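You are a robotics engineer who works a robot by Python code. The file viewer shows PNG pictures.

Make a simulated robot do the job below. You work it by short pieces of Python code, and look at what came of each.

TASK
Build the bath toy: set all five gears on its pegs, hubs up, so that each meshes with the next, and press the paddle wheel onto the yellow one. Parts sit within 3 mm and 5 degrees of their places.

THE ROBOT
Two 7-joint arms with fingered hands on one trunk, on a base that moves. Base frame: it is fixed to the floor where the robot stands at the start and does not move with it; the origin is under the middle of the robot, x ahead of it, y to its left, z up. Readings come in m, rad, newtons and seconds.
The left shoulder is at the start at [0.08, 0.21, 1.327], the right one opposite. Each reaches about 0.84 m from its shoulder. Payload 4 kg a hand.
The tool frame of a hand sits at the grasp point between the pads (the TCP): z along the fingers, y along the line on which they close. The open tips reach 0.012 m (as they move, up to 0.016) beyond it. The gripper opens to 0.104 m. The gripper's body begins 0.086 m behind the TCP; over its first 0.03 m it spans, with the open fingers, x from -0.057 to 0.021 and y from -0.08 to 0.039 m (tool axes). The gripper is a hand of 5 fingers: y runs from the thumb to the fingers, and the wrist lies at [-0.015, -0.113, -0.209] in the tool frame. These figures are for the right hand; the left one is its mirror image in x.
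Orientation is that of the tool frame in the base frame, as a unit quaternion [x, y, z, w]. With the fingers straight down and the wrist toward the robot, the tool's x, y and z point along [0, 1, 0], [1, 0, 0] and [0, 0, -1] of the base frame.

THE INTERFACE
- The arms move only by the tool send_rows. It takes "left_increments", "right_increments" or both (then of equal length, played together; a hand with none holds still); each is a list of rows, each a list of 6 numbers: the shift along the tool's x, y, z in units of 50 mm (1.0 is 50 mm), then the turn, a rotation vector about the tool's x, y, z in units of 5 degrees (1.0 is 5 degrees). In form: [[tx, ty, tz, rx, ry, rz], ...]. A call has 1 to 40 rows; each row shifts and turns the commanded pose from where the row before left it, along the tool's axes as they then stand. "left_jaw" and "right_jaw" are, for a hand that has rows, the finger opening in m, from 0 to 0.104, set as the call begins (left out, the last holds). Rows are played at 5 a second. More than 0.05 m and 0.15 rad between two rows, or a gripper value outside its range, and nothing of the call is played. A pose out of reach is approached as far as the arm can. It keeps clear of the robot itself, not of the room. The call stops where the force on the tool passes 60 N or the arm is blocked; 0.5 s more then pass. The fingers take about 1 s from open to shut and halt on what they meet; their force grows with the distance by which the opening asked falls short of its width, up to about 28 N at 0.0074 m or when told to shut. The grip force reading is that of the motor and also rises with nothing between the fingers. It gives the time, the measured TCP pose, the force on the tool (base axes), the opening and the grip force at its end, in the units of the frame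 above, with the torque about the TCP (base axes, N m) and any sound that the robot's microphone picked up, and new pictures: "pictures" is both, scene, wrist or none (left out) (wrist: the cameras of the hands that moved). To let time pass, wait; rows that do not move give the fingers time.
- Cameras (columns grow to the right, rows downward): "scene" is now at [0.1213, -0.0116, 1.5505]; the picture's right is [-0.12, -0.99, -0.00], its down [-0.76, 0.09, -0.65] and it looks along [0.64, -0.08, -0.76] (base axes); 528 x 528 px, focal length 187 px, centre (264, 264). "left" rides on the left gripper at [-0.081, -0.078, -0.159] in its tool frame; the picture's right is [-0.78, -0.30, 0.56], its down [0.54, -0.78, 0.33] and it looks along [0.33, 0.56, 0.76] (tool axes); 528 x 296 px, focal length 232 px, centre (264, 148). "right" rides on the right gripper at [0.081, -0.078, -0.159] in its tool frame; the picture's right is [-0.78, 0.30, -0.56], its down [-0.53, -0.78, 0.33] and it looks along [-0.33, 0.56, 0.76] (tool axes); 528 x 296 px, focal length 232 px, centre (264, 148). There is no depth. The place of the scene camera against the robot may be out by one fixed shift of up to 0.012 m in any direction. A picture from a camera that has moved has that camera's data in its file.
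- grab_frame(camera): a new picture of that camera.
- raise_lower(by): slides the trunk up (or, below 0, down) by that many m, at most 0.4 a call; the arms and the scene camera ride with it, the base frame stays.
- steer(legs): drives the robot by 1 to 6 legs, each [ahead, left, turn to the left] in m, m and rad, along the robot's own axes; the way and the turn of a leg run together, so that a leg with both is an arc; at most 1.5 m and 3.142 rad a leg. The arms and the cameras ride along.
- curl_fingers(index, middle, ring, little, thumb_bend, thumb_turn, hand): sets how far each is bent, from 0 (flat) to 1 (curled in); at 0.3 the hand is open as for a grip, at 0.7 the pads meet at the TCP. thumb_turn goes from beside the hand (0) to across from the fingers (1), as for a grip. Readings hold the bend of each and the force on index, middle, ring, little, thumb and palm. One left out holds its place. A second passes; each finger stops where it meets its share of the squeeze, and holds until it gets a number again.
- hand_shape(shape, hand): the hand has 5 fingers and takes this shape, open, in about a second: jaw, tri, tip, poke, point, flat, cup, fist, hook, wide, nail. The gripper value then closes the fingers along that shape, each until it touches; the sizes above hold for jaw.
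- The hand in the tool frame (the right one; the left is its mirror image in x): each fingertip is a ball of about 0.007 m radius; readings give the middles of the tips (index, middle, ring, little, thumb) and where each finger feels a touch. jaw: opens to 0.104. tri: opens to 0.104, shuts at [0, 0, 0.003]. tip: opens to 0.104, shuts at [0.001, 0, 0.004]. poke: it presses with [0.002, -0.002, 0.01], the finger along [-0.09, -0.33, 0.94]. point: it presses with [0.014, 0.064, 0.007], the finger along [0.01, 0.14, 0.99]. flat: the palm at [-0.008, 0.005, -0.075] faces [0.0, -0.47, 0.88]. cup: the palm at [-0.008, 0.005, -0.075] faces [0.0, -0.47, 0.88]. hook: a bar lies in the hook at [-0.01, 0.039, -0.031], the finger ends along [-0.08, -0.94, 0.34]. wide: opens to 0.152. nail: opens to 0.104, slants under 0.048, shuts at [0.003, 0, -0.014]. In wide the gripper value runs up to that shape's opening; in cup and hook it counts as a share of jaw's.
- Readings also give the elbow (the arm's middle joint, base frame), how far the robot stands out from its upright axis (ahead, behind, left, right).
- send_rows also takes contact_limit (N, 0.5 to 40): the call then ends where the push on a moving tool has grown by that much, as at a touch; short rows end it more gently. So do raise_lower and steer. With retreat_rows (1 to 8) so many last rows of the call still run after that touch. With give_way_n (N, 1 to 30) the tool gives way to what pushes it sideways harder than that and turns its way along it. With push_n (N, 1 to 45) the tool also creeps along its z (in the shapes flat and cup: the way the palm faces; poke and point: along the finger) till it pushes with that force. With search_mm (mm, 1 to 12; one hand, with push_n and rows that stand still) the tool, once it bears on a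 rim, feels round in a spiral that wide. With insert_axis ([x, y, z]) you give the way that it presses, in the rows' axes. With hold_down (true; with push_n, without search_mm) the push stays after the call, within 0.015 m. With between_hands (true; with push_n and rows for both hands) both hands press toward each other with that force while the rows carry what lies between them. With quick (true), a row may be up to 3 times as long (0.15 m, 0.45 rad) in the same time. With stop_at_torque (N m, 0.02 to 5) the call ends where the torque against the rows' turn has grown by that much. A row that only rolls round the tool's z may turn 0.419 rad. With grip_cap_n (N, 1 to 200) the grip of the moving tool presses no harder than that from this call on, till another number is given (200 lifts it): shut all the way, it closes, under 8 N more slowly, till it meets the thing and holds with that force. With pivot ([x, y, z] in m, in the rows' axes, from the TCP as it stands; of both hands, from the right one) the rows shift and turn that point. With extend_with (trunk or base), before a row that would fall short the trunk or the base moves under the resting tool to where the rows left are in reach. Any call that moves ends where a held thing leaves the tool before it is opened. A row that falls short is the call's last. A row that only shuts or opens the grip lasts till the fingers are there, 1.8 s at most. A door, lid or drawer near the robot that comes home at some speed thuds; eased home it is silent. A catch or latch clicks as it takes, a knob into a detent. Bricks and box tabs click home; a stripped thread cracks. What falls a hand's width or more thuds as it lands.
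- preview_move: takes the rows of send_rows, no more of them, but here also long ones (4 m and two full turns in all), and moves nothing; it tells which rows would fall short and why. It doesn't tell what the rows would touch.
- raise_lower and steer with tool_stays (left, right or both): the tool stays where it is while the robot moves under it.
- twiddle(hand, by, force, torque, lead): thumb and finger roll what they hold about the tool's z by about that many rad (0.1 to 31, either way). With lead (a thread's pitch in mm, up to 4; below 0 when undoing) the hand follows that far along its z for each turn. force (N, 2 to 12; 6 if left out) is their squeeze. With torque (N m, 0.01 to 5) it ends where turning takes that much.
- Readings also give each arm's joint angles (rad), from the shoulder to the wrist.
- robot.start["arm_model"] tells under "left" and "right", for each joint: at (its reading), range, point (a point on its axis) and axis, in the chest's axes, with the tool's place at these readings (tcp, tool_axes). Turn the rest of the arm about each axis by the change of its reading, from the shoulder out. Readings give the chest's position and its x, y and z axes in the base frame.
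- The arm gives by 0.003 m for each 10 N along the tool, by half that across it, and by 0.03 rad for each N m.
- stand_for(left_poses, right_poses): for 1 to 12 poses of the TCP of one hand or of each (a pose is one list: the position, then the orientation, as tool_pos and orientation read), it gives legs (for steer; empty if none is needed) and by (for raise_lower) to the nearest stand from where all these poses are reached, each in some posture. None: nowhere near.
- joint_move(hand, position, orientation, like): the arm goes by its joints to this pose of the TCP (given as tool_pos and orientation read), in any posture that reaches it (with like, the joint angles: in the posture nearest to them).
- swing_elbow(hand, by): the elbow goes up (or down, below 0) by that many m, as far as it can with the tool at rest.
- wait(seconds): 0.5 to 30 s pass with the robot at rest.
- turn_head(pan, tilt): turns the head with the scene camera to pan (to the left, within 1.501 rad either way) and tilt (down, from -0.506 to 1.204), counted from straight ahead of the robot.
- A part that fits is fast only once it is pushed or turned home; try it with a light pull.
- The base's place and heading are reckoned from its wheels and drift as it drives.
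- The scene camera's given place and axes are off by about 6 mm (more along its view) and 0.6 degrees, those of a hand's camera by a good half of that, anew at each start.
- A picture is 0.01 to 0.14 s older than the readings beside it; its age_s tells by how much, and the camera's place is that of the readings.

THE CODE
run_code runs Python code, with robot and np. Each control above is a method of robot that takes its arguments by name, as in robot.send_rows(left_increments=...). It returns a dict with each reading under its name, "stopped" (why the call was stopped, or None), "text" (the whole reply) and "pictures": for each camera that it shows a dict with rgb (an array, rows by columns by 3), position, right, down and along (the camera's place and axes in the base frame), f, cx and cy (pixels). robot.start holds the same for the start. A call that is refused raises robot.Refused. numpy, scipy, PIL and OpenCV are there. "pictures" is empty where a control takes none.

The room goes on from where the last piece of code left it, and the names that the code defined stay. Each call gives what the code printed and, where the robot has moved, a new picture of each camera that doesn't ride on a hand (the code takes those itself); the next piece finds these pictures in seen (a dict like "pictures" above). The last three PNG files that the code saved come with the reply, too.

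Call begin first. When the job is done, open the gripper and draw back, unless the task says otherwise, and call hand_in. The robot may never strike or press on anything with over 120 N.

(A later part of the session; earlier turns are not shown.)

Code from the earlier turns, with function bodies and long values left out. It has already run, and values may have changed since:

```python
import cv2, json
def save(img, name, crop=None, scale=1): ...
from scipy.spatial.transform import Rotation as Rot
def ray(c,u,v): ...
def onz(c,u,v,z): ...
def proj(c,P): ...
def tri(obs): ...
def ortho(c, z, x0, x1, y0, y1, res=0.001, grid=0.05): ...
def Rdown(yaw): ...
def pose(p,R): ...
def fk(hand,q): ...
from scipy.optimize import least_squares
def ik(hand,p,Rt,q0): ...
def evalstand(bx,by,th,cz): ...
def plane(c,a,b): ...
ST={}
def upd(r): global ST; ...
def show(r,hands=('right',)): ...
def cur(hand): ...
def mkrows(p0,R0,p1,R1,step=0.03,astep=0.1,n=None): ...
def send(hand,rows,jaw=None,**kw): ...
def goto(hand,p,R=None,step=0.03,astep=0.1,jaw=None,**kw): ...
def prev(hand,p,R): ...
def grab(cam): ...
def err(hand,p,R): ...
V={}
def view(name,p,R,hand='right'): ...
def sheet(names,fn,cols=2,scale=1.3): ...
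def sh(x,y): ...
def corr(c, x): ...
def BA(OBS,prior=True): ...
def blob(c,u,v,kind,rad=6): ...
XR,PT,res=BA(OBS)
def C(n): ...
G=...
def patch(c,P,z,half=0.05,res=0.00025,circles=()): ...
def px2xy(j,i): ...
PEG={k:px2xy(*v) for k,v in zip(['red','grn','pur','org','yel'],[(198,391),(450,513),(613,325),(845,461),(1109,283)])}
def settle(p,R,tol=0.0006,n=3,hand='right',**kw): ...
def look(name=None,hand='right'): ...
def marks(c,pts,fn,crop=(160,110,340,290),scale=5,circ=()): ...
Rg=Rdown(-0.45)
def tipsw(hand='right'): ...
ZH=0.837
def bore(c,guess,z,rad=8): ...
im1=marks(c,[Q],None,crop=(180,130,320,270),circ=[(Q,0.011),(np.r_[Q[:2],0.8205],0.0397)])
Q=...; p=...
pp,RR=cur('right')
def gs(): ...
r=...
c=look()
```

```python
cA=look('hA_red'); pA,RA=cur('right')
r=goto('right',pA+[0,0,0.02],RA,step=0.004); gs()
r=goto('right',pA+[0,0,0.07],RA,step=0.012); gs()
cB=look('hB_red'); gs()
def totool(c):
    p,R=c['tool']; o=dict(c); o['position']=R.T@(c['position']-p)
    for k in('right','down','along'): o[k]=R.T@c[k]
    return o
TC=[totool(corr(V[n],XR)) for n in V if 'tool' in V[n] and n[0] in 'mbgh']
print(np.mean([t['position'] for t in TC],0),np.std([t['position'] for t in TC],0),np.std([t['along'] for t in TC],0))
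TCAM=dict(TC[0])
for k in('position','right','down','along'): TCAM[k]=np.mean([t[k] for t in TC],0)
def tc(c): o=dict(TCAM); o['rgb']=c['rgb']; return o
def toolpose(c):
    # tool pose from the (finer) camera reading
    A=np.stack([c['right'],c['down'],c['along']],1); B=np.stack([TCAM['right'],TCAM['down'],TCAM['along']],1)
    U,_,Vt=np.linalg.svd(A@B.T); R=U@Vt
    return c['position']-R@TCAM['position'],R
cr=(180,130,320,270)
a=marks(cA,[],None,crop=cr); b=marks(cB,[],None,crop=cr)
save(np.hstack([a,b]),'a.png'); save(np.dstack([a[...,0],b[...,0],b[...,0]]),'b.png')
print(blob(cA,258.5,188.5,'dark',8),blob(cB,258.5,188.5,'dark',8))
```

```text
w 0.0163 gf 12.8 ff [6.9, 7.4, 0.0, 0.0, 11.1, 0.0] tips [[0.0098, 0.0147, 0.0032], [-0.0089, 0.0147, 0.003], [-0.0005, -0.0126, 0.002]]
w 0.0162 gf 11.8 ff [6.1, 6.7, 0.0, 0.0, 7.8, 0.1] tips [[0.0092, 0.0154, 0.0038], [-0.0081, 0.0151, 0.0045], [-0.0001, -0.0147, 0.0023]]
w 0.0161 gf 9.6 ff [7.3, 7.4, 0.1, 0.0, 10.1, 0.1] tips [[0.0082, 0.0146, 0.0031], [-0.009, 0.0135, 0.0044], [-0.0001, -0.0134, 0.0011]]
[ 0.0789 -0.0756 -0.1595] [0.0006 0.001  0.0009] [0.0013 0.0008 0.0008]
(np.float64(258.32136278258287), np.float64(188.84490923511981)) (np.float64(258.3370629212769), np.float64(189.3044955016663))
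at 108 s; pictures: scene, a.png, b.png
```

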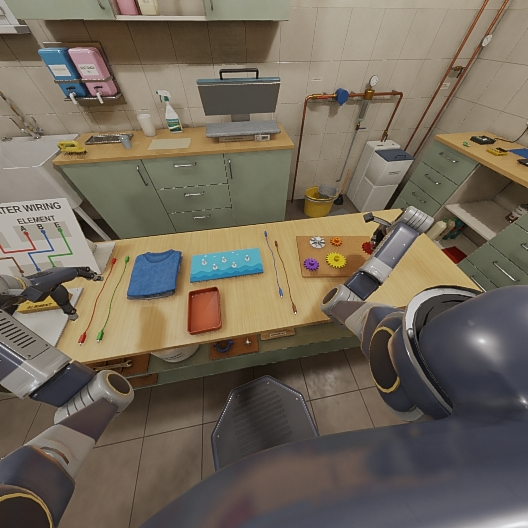

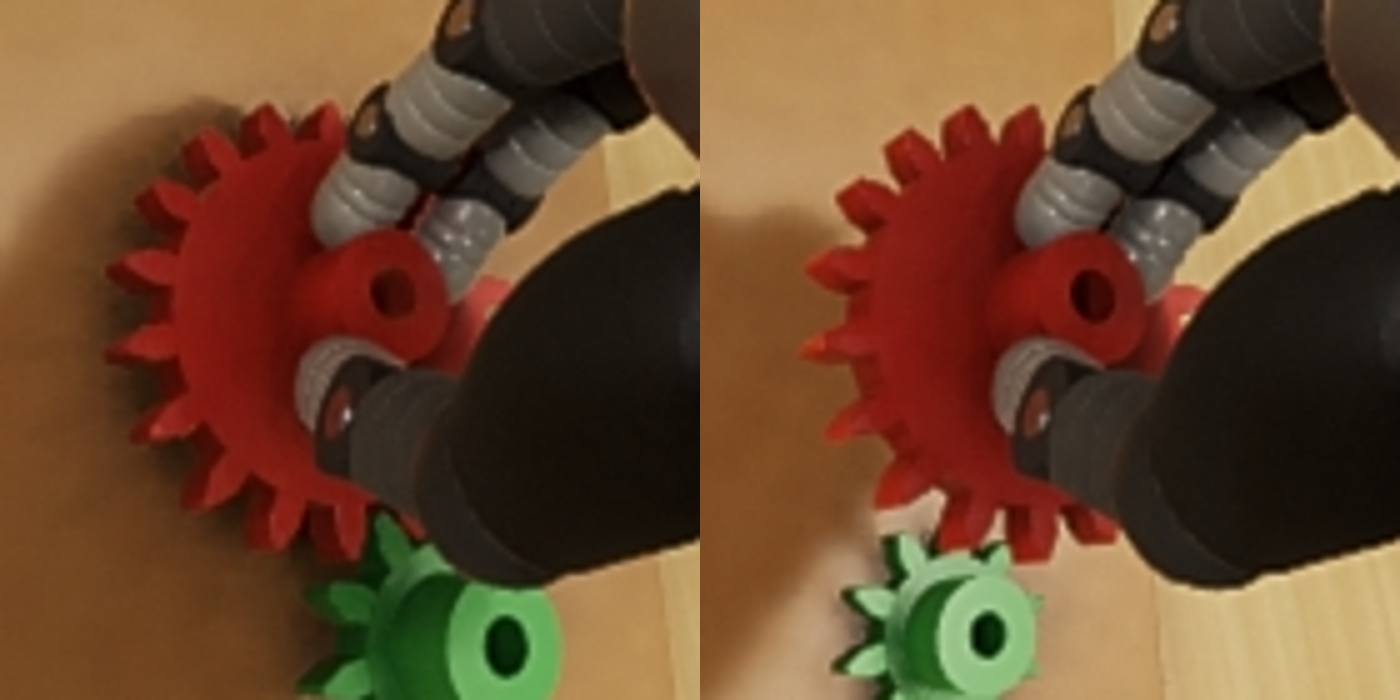

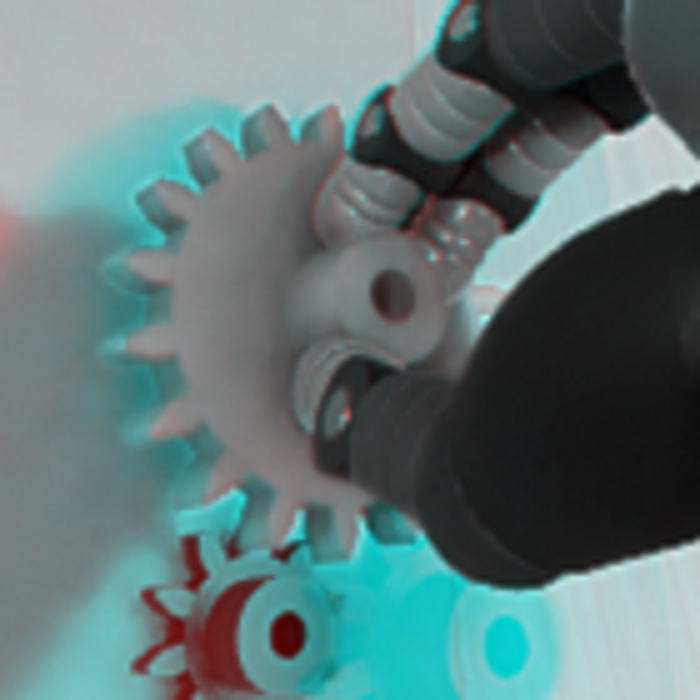

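```python
ZB=0.818
def samp(c,P,chan=None):
    uv=proj(c,P).astype(np.float32)
    shp=uv.shape[:-1]; uv=uv.reshape(-1,1,2) if uv.ndim==2 else uv
    o=cv2.remap(c['rgb'].astype(np.float32),uv[...,0]-0.5,uv[...,1]-0.5,cv2.INTER_LINEAR,borderValue=(0,0,0))
    return o.reshape(*shp,3)
def ring(c,P,rad,z=ZB,peg=False,span=0.003):
    # white disc on the blue board: edge fit
    cen=np.array(P[:2],float)
    for it in range(3):
        a=np.linspace(0,2*np.pi,48,endpoint=False); rr=np.linspace(max(rad-span,0),rad+span,31)
        dirs=np.stack([np.cos(a),np.sin(a)],1)
        Q=np.concatenate([cen+dirs[:,None]*rr[None,:,None],np.full((48,31,1),z)],-1)
        s=samp(c,Q); b=(s[...,2]-s[...,0])   # blueness
        pts=[]
        away=cen-c['position'][:2]; away/=np.linalg.norm(away)
        for i in range(48):
            if peg and dirs[i]@away>0.6: continue
            bo=b[i,-4:].mean(); bi=b[i,:6].min()
            if bo<25 or bo-bi<22 or s[i,:8].min(1).max()<70: continue
            th=(bo+bi)/2; idx=np.where((b[i,:-1]<th)&(b[i,1:]>=th))[0]
            if len(idx)==0: continue
            j=idx[-1]; pts.append(cen+dirs[i]*(rr[j]+(th-b[i,j])/(b[i,j+1]-b[i,j])*(rr[1]-rr[0])))
        if len(pts)<20: return None
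        pts=np.array(pts)
        f=least_squares(lambda x:np.r_[(np.linalg.norm(pts-x[:2],axis=1)-x[2])*1e3,(x[2]-rad)*2e3],np.r_[cen,rad],loss='soft_l1',f_scale=0.2,x_scale=1e-3)
        cen=f.x[:2]
    return cen,f.x[2],len(pts),np.std(f.fun)
DOT={'d1':0.0038,'d2':0.0028,'d3':0.0032,'d4':0.0022}
FEAT={**{k:PT[k][:2].copy() for k in DOT},**{k:PEG[k].copy() for k in PEG}}
def boardobs(c,keys=None,off=(0,0)):
    o={}
    for k in (keys or FEAT):
        g=ring(c,FEAT[k]+off,DOT.get(k,0.009),peg=k in PEG)
        if g is not None and g[3]<0.35: o[k]=g[0]
    return o
allo={n:boardobs(C(n)) for n in ['b%d'%i for i in range(1,9)]}
for it in range(3):
    offs={n:np.mean([o[k]-FEAT[k] for k in o],0) for n,o in allo.items()}
    mo=np.mean(list(offs.values()),0)
    for k in FEAT: FEAT[k]=np.mean([o[k]-offs[n]+mo for n,o in allo.items() if k in o],0)
for n,o in allo.items(): print(n,offs[n]*1e3,{k:tuple(np.round((o[k]-FEAT[k]-offs[n])*1e3,1).tolist()) for k in o})
print(FEAT); ks=list(PEG); print([np.linalg.norm(FEAT[ks[i]]-FEAT[ks[i+1]]) for i in range(4)])
def onplane_tool(c,u,v,zt): return onz(TCAM,u,v,zt)
pA,RA=toolpose(cA); print(pA,cur('right')[0])
ZT=pA[2]-ZH
bt=onplane_tool(cB,*blob(cB,258.5,188.5,'dark',8),ZT); print('bore top in tool',bt,'axis',RA.T@[0,0,-1])
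Rp=Rdown(0.75)
goto('right',[0.75,-0.42,0.93],Rg)
goto('right',np.r_[FEAT['red'],0.93],Rp,step=0.025); gs()
goto('right',np.r_[FEAT['red'],0.885],Rp,step=0.012); gs()
c=look('p_red1'); save(c,'a.png',scale=2.5)
o=boardobs(c); print({k:np.round((o[k]-FEAT[k])*1e3,1) for k in o}); print(blob(c,258.5,188.5,'dark',8))
```

```text
b1 [0.0222 0.0238] {'d1': (0.1, -0.1), 'd2': (0.0, -0.1), 'd3': (-0.1, -0.0), 'd4': (-0.1, 0.1), 'red': (0.1, -0.0), 'grn': (-0.0, -0.1), 'pur': (-0.0, 0.0), 'org': (0.0, 0.1), 'yel': (-0.0, 0.1)}
b2 [-0.386  -0.9811] {'d1': (0.1, -0.3), 'd2': (-0.1, -0.2), 'd3': (-0.2, 0.1), 'd4': (-0.1, 0.2), 'red': (0.1, -0.3), 'grn': (0.2, -0.0), 'pur': (-0.1, -0.0), 'org': (0.1, 0.2), 'yel': (-0.0, 0.3)}
b3 [-0.3216  0.0707] {'d1': (-0.0, 0.1), 'd2': (0.0, 0.1), 'red': (-0.0, -0.1), 'grn': (-0.0, -0.0), 'pur': (0.0, -0.0), 'org': (0.0, -0.0)}
b4 [0.1868 1.4861] {'d1': (-0.1, 0.1), 'd2': (0.3, 0.1), 'd3': (0.2, -0.1), 'd4': (0.1, -0.2), 'red': (-0.1, 0.3), 'grn': (-0.0, 0.2), 'pur': (-0.1, 0.0), 'org': (-0.2, -0.1), 'yel': (-0.1, -0.3)}
b5 [ 0.2044 -0.0619] {'d1': (0.1, 0.2), 'd2': (-0.0, 0.1), 'd3': (0.1, 0.0), 'd4': (0.1, -0.0), 'red': (-0.1, 0.1), 'grn': (-0.1, -0.0), 'pur': (0.0, -0.0), 'org': (-0.1, -0.2), 'yel': (0.0, -0.2)}
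b6 [-0.851  -0.6587] {'d1': (0.2, 0.1), 'd2': (-0.1, 0.1), 'd3': (-0.0, -0.1), 'd4': (0.1, -0.1), 'red': (0.0, 0.0), 'grn': (-0.0, 0.0), 'pur': (-0.1, -0.0), 'org': (-0.1, -0.0), 'yel': (0.0, -0.1)}
b7 [0.8579 0.422 ] {'d1': (-0.2, 0.1), 'd2': (0.0, 0.1), 'd4': (-0.1, -0.0), 'red': (0.0, 0.1), 'grn': (-0.1, -0.0), 'pur': (0.2, -0.1), 'org': (0.1, -0.2)}
b8 [ 0.29   -0.2997] {'d1': (-0.1, -0.3), 'd2': (-0.1, -0.3), 'd3': (0.0, 0.0), 'd4': (-0.0, 0.1), 'red': (-0.0, -0.2), 'grn': (0.1, 0.0), 'pur': (0.0, 0.1), 'org': (0.1, 0.2), 'yel': (0.1, 0.2)}
{'d1': array([0.7812, 0.2123]), 'd2': array([0.7792, 0.1728]), 'd3': array([0.8003, 0.0945]), 'd4': array([0.7894, 0.0747]), 'red': array([0.7416, 0.2102]), 'grn': array([0.7172, 0.16  ]), 'pur': array([0.7549, 0.1275]), 'org': array([0.7273, 0.0813]), 'yel': array([0.7632, 0.0285])}
[np.float64(0.05577724224422549), np.float64(0.049832080054605946), np.float64(0.053790362781003784), np.float64(0.06386362600464066)]
[ 0.7571 -0.4826  0.8324] [ 0.7567 -0.4828  0.9038]
bore top in tool [ 0.0012  0.0018 -0.0046] axis [-0.0071  0.0044  1.    ]
w 0.0174 gf 13.2 ff [5.9, 6.9, 0.0, 0.0, 9.2, 0.0] tips [[0.0082, 0.0146, 0.0031], [-0.0086, 0.0153, 0.0027], [-0.0001, -0.0134, 0.0011]]
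w 0.0176 gf 12.7 ff [6.5, 6.5, 0.0, 0.0, 10.1, 0.0] tips [[0.0075, 0.0134, 0.0033], [-0.0085, 0.0139, 0.003], [-0.0005, -0.0131, 0.0018]]
{'d3': array([-0.4,  0.8]), 'grn': array([-0.4,  0.5]), 'pur': array([-0.4,  0.5])}
(np.float64(259.84781821082095), np.float64(188.7633280655174))
at 117 s; pictures: scene, a.png
```

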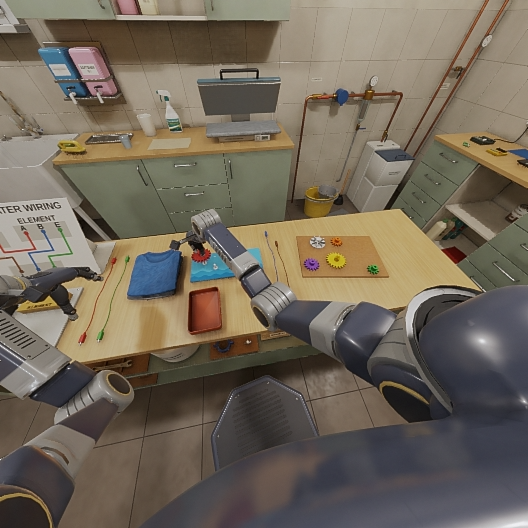

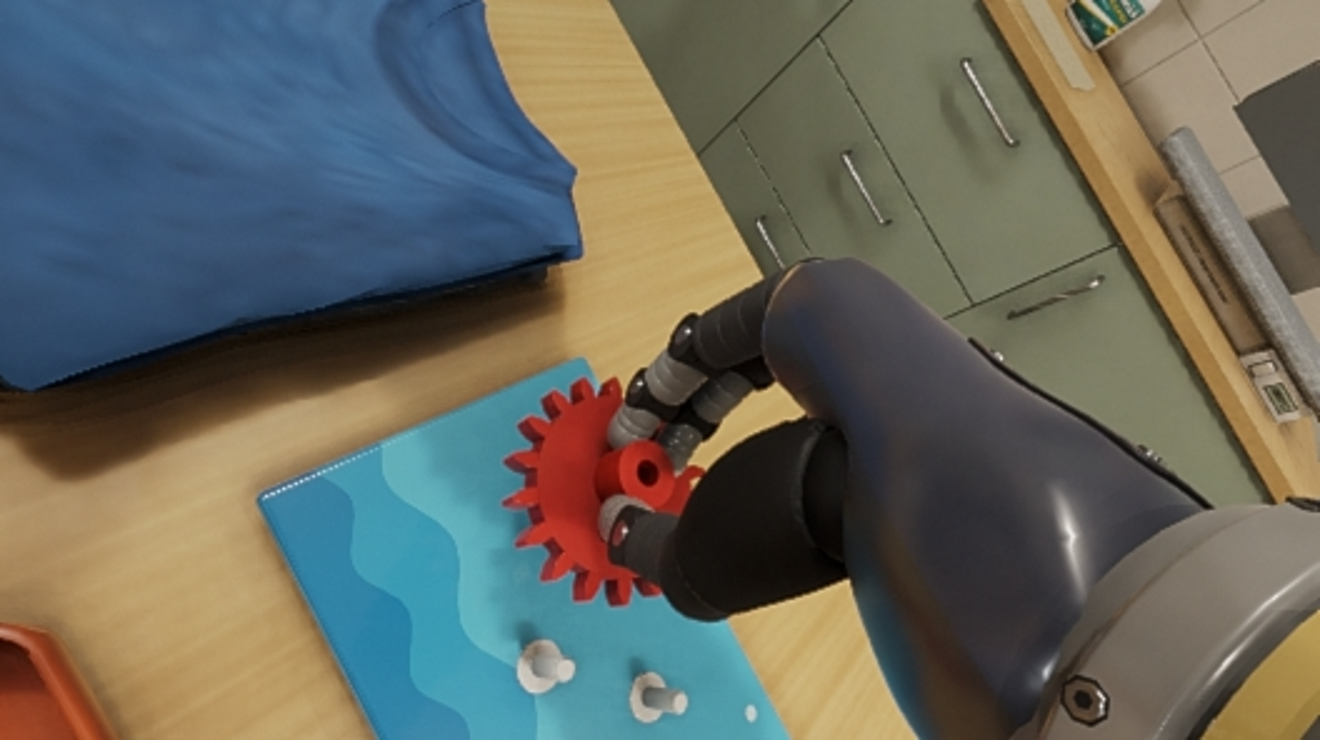

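```python
NT={'red':18,'grn':10,'pur':15,'org':12,'yel':20}
SHAPE=dict(root=0.0046,tip=0.0038,w0=0.0028,w1=0.0025,w2=0.0009,th=0.010,hub=0.011,hh=0.0165)
def outline(k,ph,S=None):
    S=S or SHAPE; N=NT[k]; rp=0.002*N; pts=[]
    for i in range(N):
        a=ph+2*np.pi*i/N; e=np.array([np.cos(a),np.sin(a)]); n=np.array([-e[1],e[0]])
        r0=np.sqrt((rp-S['root'])**2-S['w0']**2)
        for r_,w in ((r0,-S['w0']),(rp,-S['w1']),(rp+S['tip'],-S['w2']),(rp+S['tip'],S['w2']),(rp,S['w1']),(r0,S['w0'])):
            pts.append(e*r_+n*w)
    return np.array(pts)
def gear3d(k,x,S=None):
    # x: cx,cy,cz (middle of the top face), tilt x, tilt y, phase ; world frame, z up
    S=S or SHAPE; R=Rot.from_rotvec([x[3],x[4],0]).as_matrix(); o=outline(k,x[5],S)
    T=lambda xy,z: np.c_[xy,np.full(len(xy),z)]@R.T+x[:3]
    a=np.linspace(0,2*np.pi,32,endpoint=False); cc=np.stack([np.cos(a),np.sin(a)],1)
    return T(o,0),T(o,-S['th']),T(cc*S['hub'],0),T(cc*S['hub'],S['hh']),T(cc*0.0043,S['hh']),R
def render(c,k,x,crop,ss=6,S=None):
    top,bot,h0,h1,b1,R=gear3d(k,x,S); W,H=(crop[2]-crop[0])*ss,(crop[3]-crop[1])*ss
    f=lambda P:np.round((((proj(c,P)-crop[:2])*ss)-0.5)*16).astype(np.int32)
    m=np.zeros((H,W),np.uint8); t,b=f(top),f(bot)
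    cv2.fillPoly(m,[t],255,8,4); cv2.fillPoly(m,[b],255,8,4); n=len(t)
    for i in range(n): cv2.fillConvexPoly(m,np.array([t[i],t[(i+1)%n],b[(i+1)%n],b[i]]),255,8,4)
    cv2.fillConvexPoly(m,cv2.convexHull(np.vstack([f(h0),f(h1)])),255,8,4)
    return cv2.GaussianBlur(cv2.resize(m,(W//ss,H//ss),interpolation=cv2.INTER_AREA).astype(np.float32)/255,(0,0),0.7)
def hsv(c,crop):
    im=c['rgb'][crop[1]:crop[3],crop[0]:crop[2]].astype(np.float32)/255
    return cv2.cvtColor(im,cv2.COLOR_RGB2HSV),im
HUE={'red':(0,14),'grn':(128,28),'pur':(275,25),'org':(24,12),'yel':(50,12)}
def colmask(c,k,crop):
    # 1 on the gear, 0 on the blue board, nan elsewhere
    h,im=hsv(c,crop); d=lambda a:np.abs((h[...,0]-a+180)%360-180)
    g=(d(HUE[k][0])<HUE[k][1])&(h[...,1]>0.4)&(h[...,2]>0.12); b=(d(190)<22)&(h[...,1]>0.2)&(h[...,2]>0.2)
    if g.sum()<20 or b.sum()<20: return None
    def near(mask):
        mk=cv2.erode(mask.astype(np.uint8),np.ones((3,3),np.uint8)).astype(np.float32)
        w=cv2.GaussianBlur(mk,(0,0),1.8); return cv2.GaussianBlur(im*mk[...,None],(0,0),1.8)/(w[...,None]+1e-9),w
    cg,wg=near(g); cb,wb=near(b)
    al=np.clip(((im-cb)*(cg-cb)).sum(2)/(((cg-cb)**2).sum(2)+1e-9),0,1)
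    out=np.full(g.shape,np.nan,np.float32); edge=(wg>0.004)&(wb>0.004)&(cv2.dilate(g.astype(np.uint8),np.ones((5,5),np.uint8))>0)&(cv2.dilate(b.astype(np.uint8),np.ones((5,5),np.uint8))>0)
    out[g]=1; out[b]=0; e2=edge&(cv2.erode(g.astype(np.uint8),np.ones((3,3),np.uint8))==0)&(cv2.erode(b.astype(np.uint8),np.ones((3,3),np.uint8))==0)
    out[e2]=al[e2]
    return out
def fitgear(c,k,x0,free=(0,1,5),scan=True,S=None,onlyb=None,half=62):
    u,v=proj(c,np.array(x0[:3])); crop=(max(int(u)-half,0),max(int(v)-half,0),min(int(u)+half,528),min(int(v)+half,296))
    M=colmask(c,k,crop); ok=~np.isnan(M); x=np.array(x0,float)
    def res(x): return (render(c,k,x,crop,S=S)-M)[ok]
    if scan:
        phs=x[5]+np.arange(8)/8*2*np.pi/NT[k]
        x[5]=phs[np.argmin([np.sum(res(np.r_[x[:5],p])**2) for p in phs])]
    h=np.array([3e-4,3e-4,3e-4,0.01,0.01,0.01]); free=list(free)
    for it in range(8):
        r0=res(x); J=np.stack([(res(x+np.eye(6)[i]*h[i])-res(x-np.eye(6)[i]*h[i]))/2 for i in free],1)
        w=1/np.sqrt(1+(r0/0.5)**2); dx=np.linalg.lstsq(J*w[:,None],-r0*w,rcond=None)[0]; x[free]+=np.clip(dx,-5,5)*h[free]
        if np.abs(dx).max()<0.1: break
    return x,float(np.sum(res(x)**2))
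def drawgear(c,items,crop,scale=6,pts=()):
    im=marks(c,pts,None,crop=crop,scale=scale)
    for k,x in items:
        top,bot,h0,h1,b1,R=gear3d(k,x)
        for P,col in((top,(255,255,255)),(bot,(0,0,0)),(h1,(255,255,255)),(b1,(255,255,255))):
            cv2.polylines(im,[np.round(((proj(c,P)-crop[:2])*scale-0.5)*16).astype(np.int32)],True,col,1,cv2.LINE_AA,4)
    return im
pt,Rt=toolpose(c)
x0=np.r_[pt+Rt@(bt+[0,0,0.0165]),0,0,0]
x1,e1=fitgear(c,'red',x0); print(x0,x1,e1, Rt.T@(x1[:3]-pt))
x2,e2=fitgear(c,'red',x1,free=(0,1,3,4,5),scan=False); print(x2,e2, Rt.T@(x2[:3]-pt))
x3,e3=fitgear(c,'red',x1,free=(0,1,2,5),scan=False); print(x3,e3, Rt.T@(x3[:3]-pt))
cr=(190,140,290,250)
save(np.hstack([drawgear(c,[('red',x1)],cr,7),drawgear(c,[('red',x2)],cr,7)]),'a.png')
```

```text
[0.7434 0.2128 0.8712 0.     0.     0.    ] [0.7449 0.2126 0.8712 0.     0.     0.1498] 26.83763885498047 [0.0001 0.0027 0.0119]
[ 0.7449  0.2126  0.8712 -0.0012 -0.0261  0.1496] 26.531288146972656 [0.0001 0.0027 0.0119]
[0.7461 0.2125 0.8685 0.     0.     0.149 ] 18.42275619506836 [-0.0008  0.0036  0.0146]
at 117 s; pictures: a.png
```

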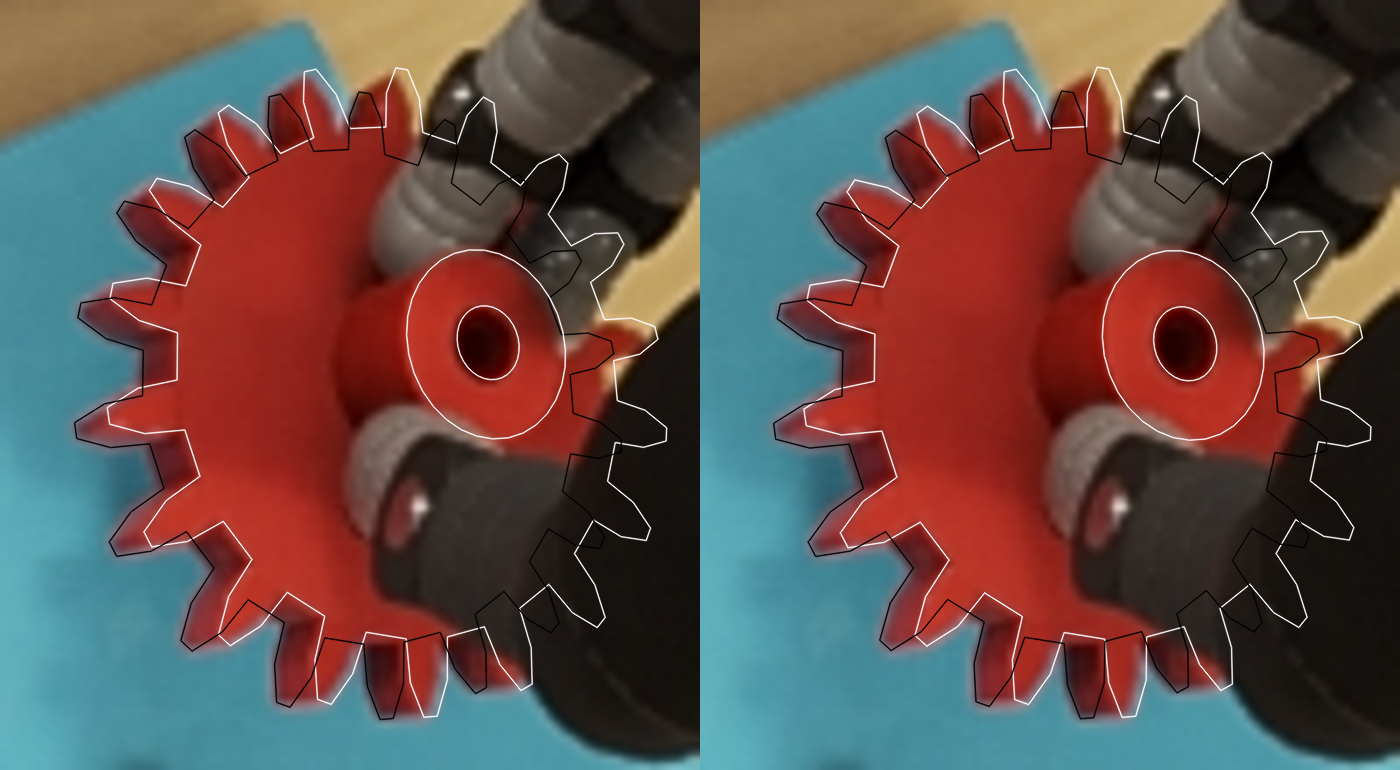

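```python
HELD={'k':'red','t':np.array([0.0001,0.0027,0.0125]),'ph':None}
def rel(d,rot=None,step=0.005,hand='right',pivot=None,**kw):
    p0,R0=cur(hand); R1=R0 if rot is None else Rot.from_rotvec(rot).as_matrix()@R0
    rows=mkrows(p0,R0,p0+np.array(d,float),R1,step,0.06)
    if pivot is not None: kw['pivot']=[float(x) for x in pivot]
    return send(hand,rows,**kw)
def measure(name=None,keys=None,fn='a.png',extra=()):
    k=HELD['k']; c=look(name); pt,Rt=toolpose(c)
    x0=np.r_[pt+Rt@HELD['t'],0,0,0]
    x,e=fitgear(c,k,x0); o=boardobs(c,keys)
    off=np.mean([o[j]-FEAT[j] for j in o],0) if o else np.zeros(2)
    d=FEAT[k]+off-x[:2]
    print('gear',x,'res %.1f'%e,'in tool',Rt.T@(x[:3]-pt),'| board',{j:np.round((o[j]-FEAT[j])*1e3,1).tolist() for j in o})
    print('  need mm',d*1e3,'bottom z %.4f'%(x[2]-0.010),'tool tilt',Rot.from_matrix(Rt@Rdown(np.arctan2(Rt[1,1],Rt[0,1])).T).as_rotvec())
    if fn: save(drawgear(c,[(k,x)]+list(extra),(150,120,330,296),5,pts=[np.r_[FEAT[j]+off,ZB] for j in FEAT]),fn)
    return c,x,d,off
c,x,d,off=measure()
rel([d[0],d[1],0.8445-(x[2]-0.010)],step=0.005,contact_limit=3); gs()
c,x,d,off=measure()
```

```text
gear [0.7451 0.2127 0.8707 0.     0.     0.1496] res 23.4 in tool [-0.0001  0.0029  0.0125] | board {'d3': [-0.3, 0.8], 'grn': [-0.3, 0.6], 'pur': [-0.3, 0.5]}
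  need mm [-3.8819 -1.816 ] bottom z 0.8607 tool tilt [ 0.0013 -0.0004  0.    ]
w 0.0176 gf 12.6 ff [6.4, 6.6, 0.0, 0.0, 10.0, 0.1] tips [[0.0075, 0.0134, 0.0033], [-0.0085, 0.0139, 0.003], [-0.0005, -0.0131, 0.0018]]
gear [0.7421 0.2117 0.8544 0.     0.     0.1476] res 28.1 in tool [-0.0001  0.0028  0.0125] | board {'d3': [0.3, 1.5], 'grn': [0.5, 1.2], 'pur': [0.5, 1.1]}
  need mm [-0.083 -0.212] bottom z 0.8444 tool tilt [0.0031 0.0011 0.    ]
at 119 s; pictures: scene, a.png
```

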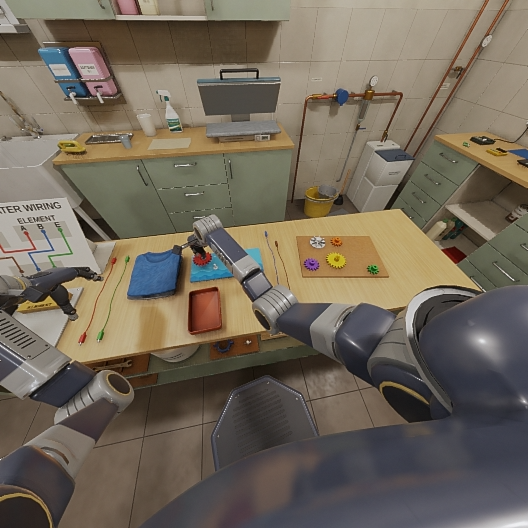

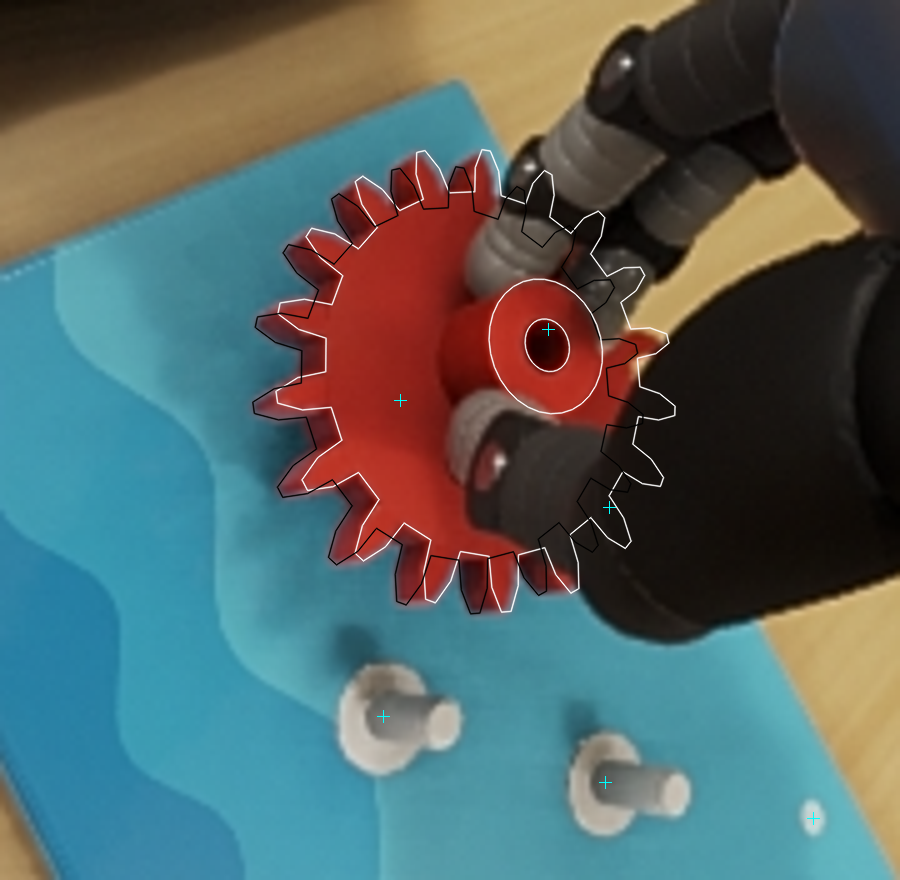

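```python
r=rel([0,0,-0.012],step=0.001,contact_limit=3); show(r); gs()
c,x,d,off=measure(); print(ST['right_mean force'])
```

```text
stopped: None  t= 122.4
right pos [0.7393, 0.2075, 0.8563] q [0.396, 0.918, 0.001, 0.0] F [0.9, -0.3, -0.5] T [0.02, -0.03, -0.02] w 0.0162 gf 9.2 ff [6.7, 7.9, 0.0, 0.0, 8.3, 0.0]
right_touch [[0.0046, 0.012, 0.0039], [-0.0047, 0.0112, 0.0062], None, None, [0.0004, -0.0077, 0.0016]]
w 0.0162 gf 9.2 ff [6.7, 7.9, 0.0, 0.0, 8.3, 0.0] tips [[0.0082, 0.0152, 0.0036], [-0.0079, 0.0155, 0.0023], [-0.0005, -0.0128, 0.0026]]
gear [0.7422 0.2111 0.8434 0.     0.     0.1575] res 39.5 in tool [0.0004 0.0025 0.0125] | board {'d3': [0.3, 1.1], 'grn': [-0.2, 0.5], 'pur': [0.1, 0.5]}
  need mm [-0.569  -0.1175] bottom z 0.8334 tool tilt [ 0.0002 -0.0008 -0.    ]
[0.95, 0.07, -0.56]
at 123 s; pictures: scene, a.png
```

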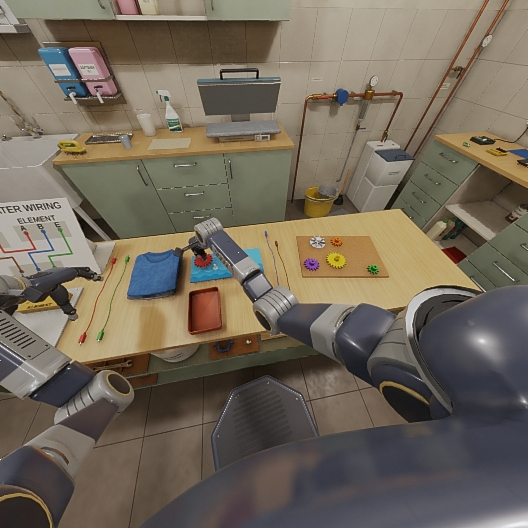

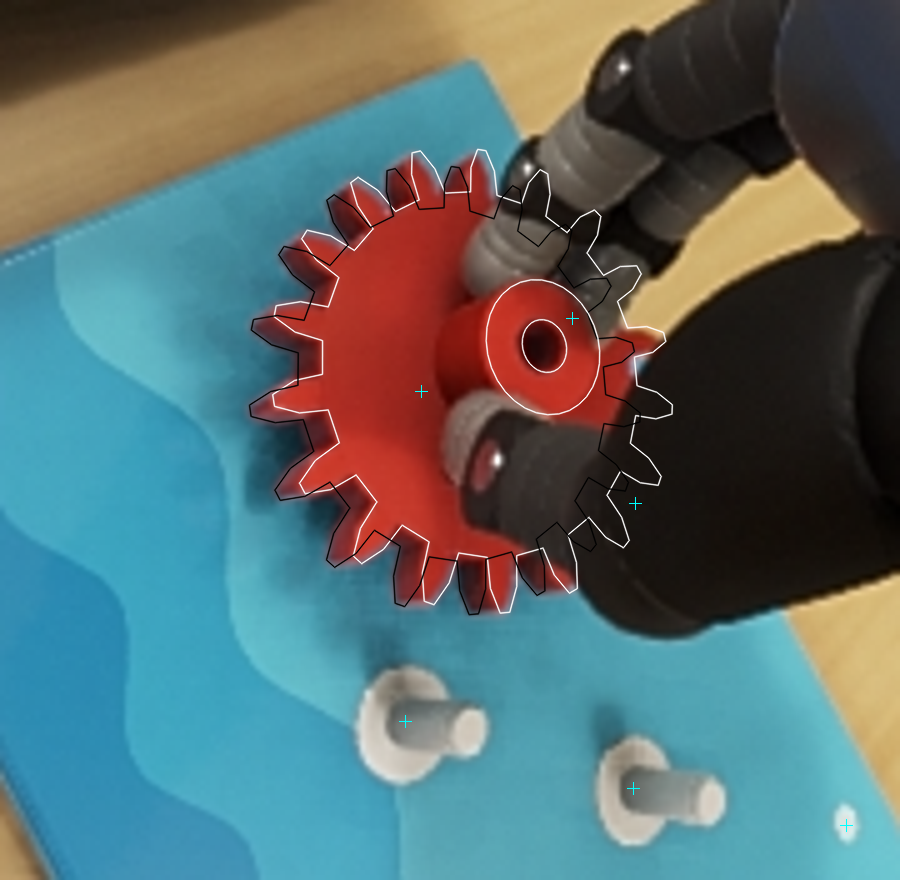

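```python
r=rel([-0.0003,0,-0.018],step=0.0012,contact_limit=3); show(r); gs()
c,x,d,off=measure(); print(ST['right_mean force'])
```

```text
stopped: None  t= 126.3
right pos [0.7386, 0.2081, 0.8393] q [0.396, 0.918, 0.001, 0.0] F [0.1, -1.2, 1.3] T [-0.02, -0.04, 0.02] w 0.017 gf 11.5 ff [6.3, 7.0, 0.0, 0.0, 9.0, 0.0]
right_touch [[0.0054, 0.012, 0.0033], [-0.0065, 0.0114, 0.0048], None, None, [-0.0011, -0.008, 0.0021]]
w 0.017 gf 11.5 ff [6.3, 7.0, 0.0, 0.0, 9.0, 0.0] tips [[0.0086, 0.0148, 0.0029], [-0.0092, 0.0148, 0.0031], [-0.0003, -0.0128, 0.0017]]
gear [0.7416 0.2109 0.8272 0.     0.     0.1267] res 47.2 in tool [-0.0001  0.0026  0.0125] | board {'d3': [-0.0, 1.0], 'grn': [-0.7, 0.5], 'pur': [-0.3, 0.5]}
  need mm [-0.3254 -0.0286] bottom z 0.8172 tool tilt [ 0.0014 -0.0016 -0.    ]
[-0.03, -0.12, 1.65]
at 127 s; pictures: scene, a.png
```

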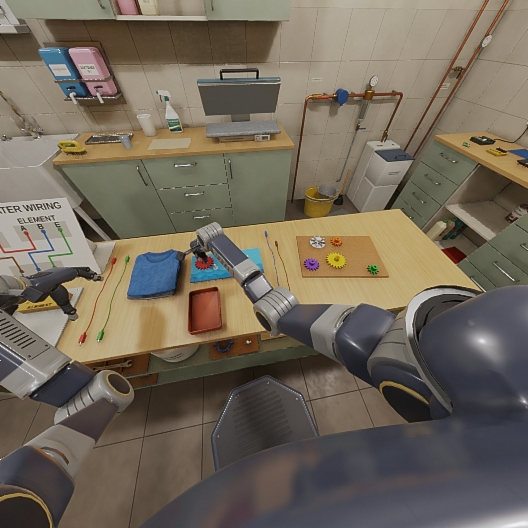

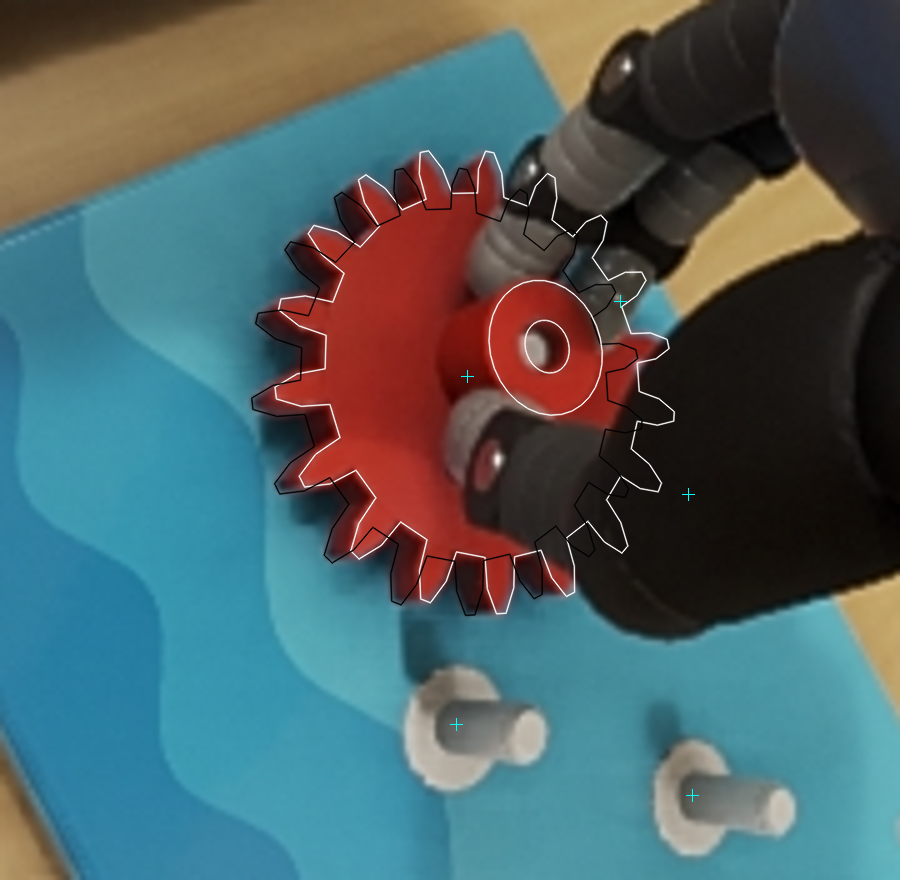

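```python
r=rel([0,0,-0.002],step=0.0007,contact_limit=2.5); show(r)
r=upd(robot.wait(seconds=0.5)); print(r['right_mean force'],r['right_tool_pos'])
r=send('right',[[0]*6]*5,jaw=0.034); gs()
rel([0,0,0.04],step=0.008)
goto('right',[0.76,0.15,0.91],Rdown(0.8))
c=look('s_red'); save(c,'b.png',scale=2.5)
o=boardobs(c); print({k:np.round((o[k]-FEAT[k])*1e3,1) for k in o})
ZF=0.8280
xr,e=fitgear(c,'red',np.r_[FEAT['red'],ZF,0,0,0],free=(0,1,2,5)); print(xr,e)
u,v=proj(c,xr[:3]).astype(int)
save(drawgear(c,[('red',xr)],(u-60,v-60,u+60,v+60),7),'a.png')
```

```text
STOPPED: stopped in row 3 (right hand): the force on the tool changed by as much as was asked; the commanded pose now lies on the row's line, as far along as the tool got
stopped: stopped in row 3 (right hand): the force on the tool changed by as much as was asked; the commanded pose now lies on the row's line, as far along as the tool got  t= 128.3
right pos [0.7387, 0.2083, 0.8394] q [0.396, 0.918, 0.001, 0.0] F [0.1, -0.1, 0.4] T [0.0, 0.0, 0.02] w 0.0156 gf 15.2 ff [9.0, 9.8, 0.0, 0.1, 12.4, 0.0]
right_touch [[0.0047, 0.0123, 0.0043], [-0.0053, 0.0122, 0.0059], None, None, [-0.0011, -0.0075, 0.0024]]
[0.36, 0.11, 0.79] [0.7386, 0.2083, 0.8392]
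w 0.0338 gf 0.0 ff [0.1, 0.1, 0.0, 0.0, 0.0, 0.1] tips [[0.0093, 0.0245, 0.0034], [-0.0089, 0.0238, 0.0039], [0.0004, -0.0238, 0.0033]]
{'d2': array([-1.8,  0.4]), 'd4': array([-1.2,  0.5]), 'grn': array([-1.6, -0.1]), 'pur': array([-1.4,  0.1]), 'org': array([-1.2,  0.1])}
[0.742  0.2121 0.822  0.     0.     0.1679] 33.28093719482422
at 134 s; pictures: scene, b.png, a.png
```

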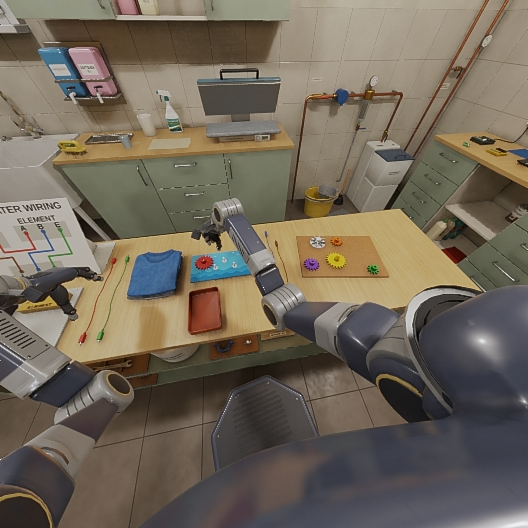

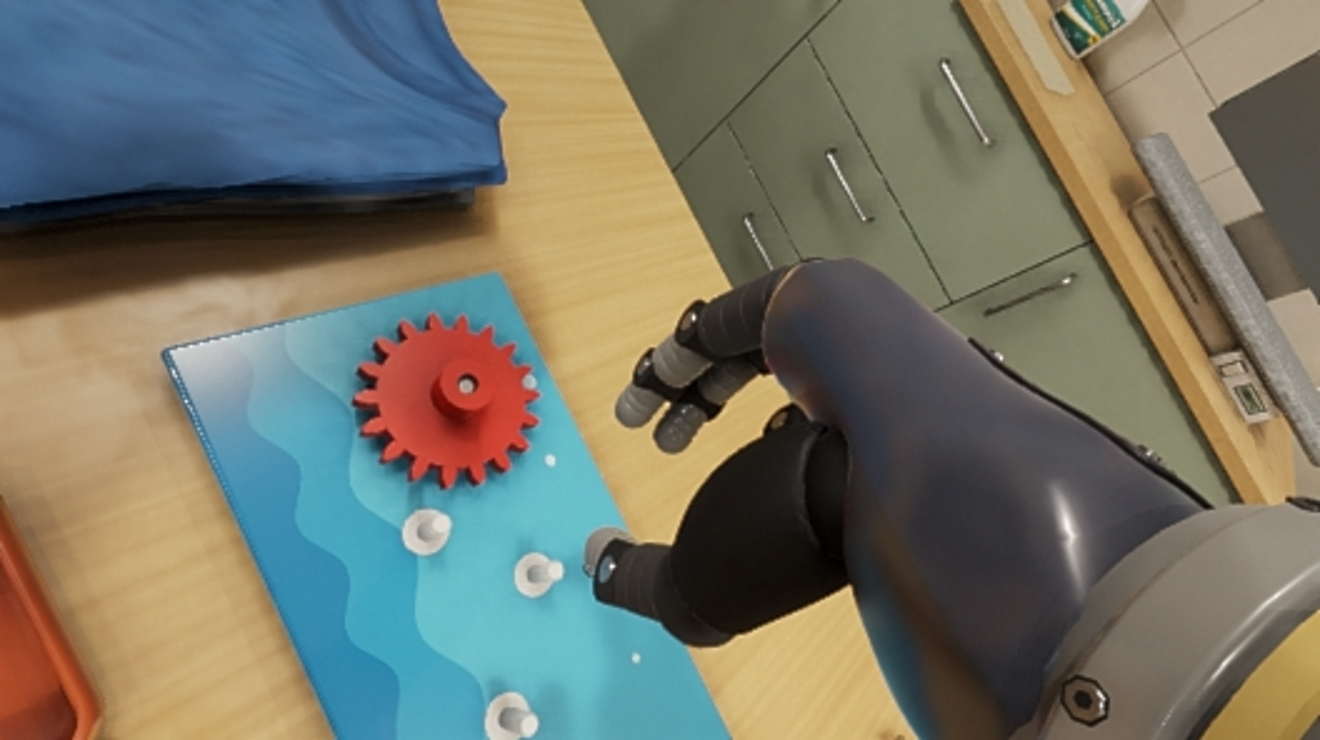

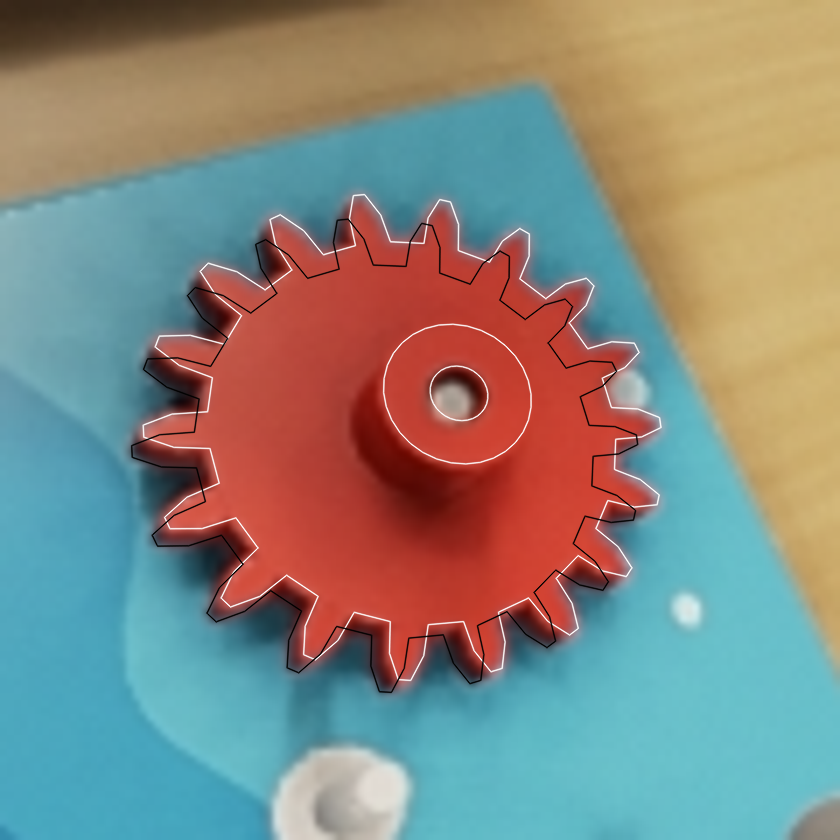

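```python
ZF=0.8275
def shapefit(c,k,x,keys=('root','tip','w0','w1','w2','th')):
    u,v=proj(c,x[:3]); half=60; crop=(max(int(u)-half,0),max(int(v)-half,0),min(int(u)+half,528),min(int(v)+half,296))
    M=colmask(c,k,crop); ok=~np.isnan(M); y=np.r_[x[0],x[1],x[5],[SHAPE[q] for q in keys]]; y0=y.copy()
    def res(y): return np.r_[(render(c,k,np.r_[y[0],y[1],x[2],0,0,y[2]],crop,S={**SHAPE,**dict(zip(keys,y[3:]))})-M)[ok],(y-y0)[3:]*500]
    h=np.r_[3e-4,3e-4,0.01,[3e-4]*len(keys)]
    for it in range(10):
        r0=res(y); J=np.stack([(res(y+np.eye(len(y))[i]*h[i])-res(y-np.eye(len(y))[i]*h[i]))/2 for i in range(len(y))],1)
        y+=np.clip(np.linalg.lstsq(J,-r0,rcond=None)[0],-3,3)*h
    print(y[:3],dict(zip(keys,np.round(y[3:],5))),np.sum(res(y)**2)); return y
xr[2]=ZF; y=shapefit(c,'red',xr)
cc=C('p_red1'); y2=shapefit(cc,'red',np.array([0.7451,0.2127,0.8707,0,0,0.1496]))
```

```text
[0.7396 0.2106 0.1674] {'root': np.float64(0.00435), 'tip': np.float64(0.00295), 'w0': np.float64(0.0033), 'w1': np.float64(0.00222), 'w2': np.float64(0.00047), 'th': np.float64(0.00799)} 23.563365970632248
[0.7446 0.2125 0.1491] {'root': np.float64(0.00448), 'tip': np.float64(0.0034), 'w0': np.float64(0.00264), 'w1': np.float64(0.00223), 'w2': np.float64(0.0007), 'th': np.float64(0.00962)} 13.185903427580307
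at 134 s; pictures: none, as the robot has not moved
```

```python
SHAPE.update(root=0.0045,tip=0.0033,w0=0.0028,w1=0.0022,w2=0.0007,th=0.0095)
PH={'red':0.1674}
def hover(k,yaw,z=0.862,zh=None,rad=8):
    zh=zh or ZH; R=Rdown(yaw); p0,R0=cur('right')
    if p0[2]<0.915: goto('right',np.r_[p0[:2],0.92],R0,step=0.015)
    p=np.r_[G[k][:2],z]-R[:,1]*0.0015
    goto('right',np.r_[p[:2],0.92],R,jaw=0.04)
    goto('right',p,R,step=0.012)
    c=look('g_'+k); Q=bore(c,G[k],zh,rad); print('seen',Q,'diff',Q-G[k])
    marks(c,[Q],'a.png',circ=[(Q,0.011),(np.r_[Q[:2],0.820],0.002*NT.get(k,16)+0.0033)])
    return c,Q
c,Q=hover('grn',-0.5)
```

```text
seen [ 0.7056 -0.4994  0.837 ] diff [0.0004 0.0014 0.    ]
at 142 s; pictures: scene, a.png
```

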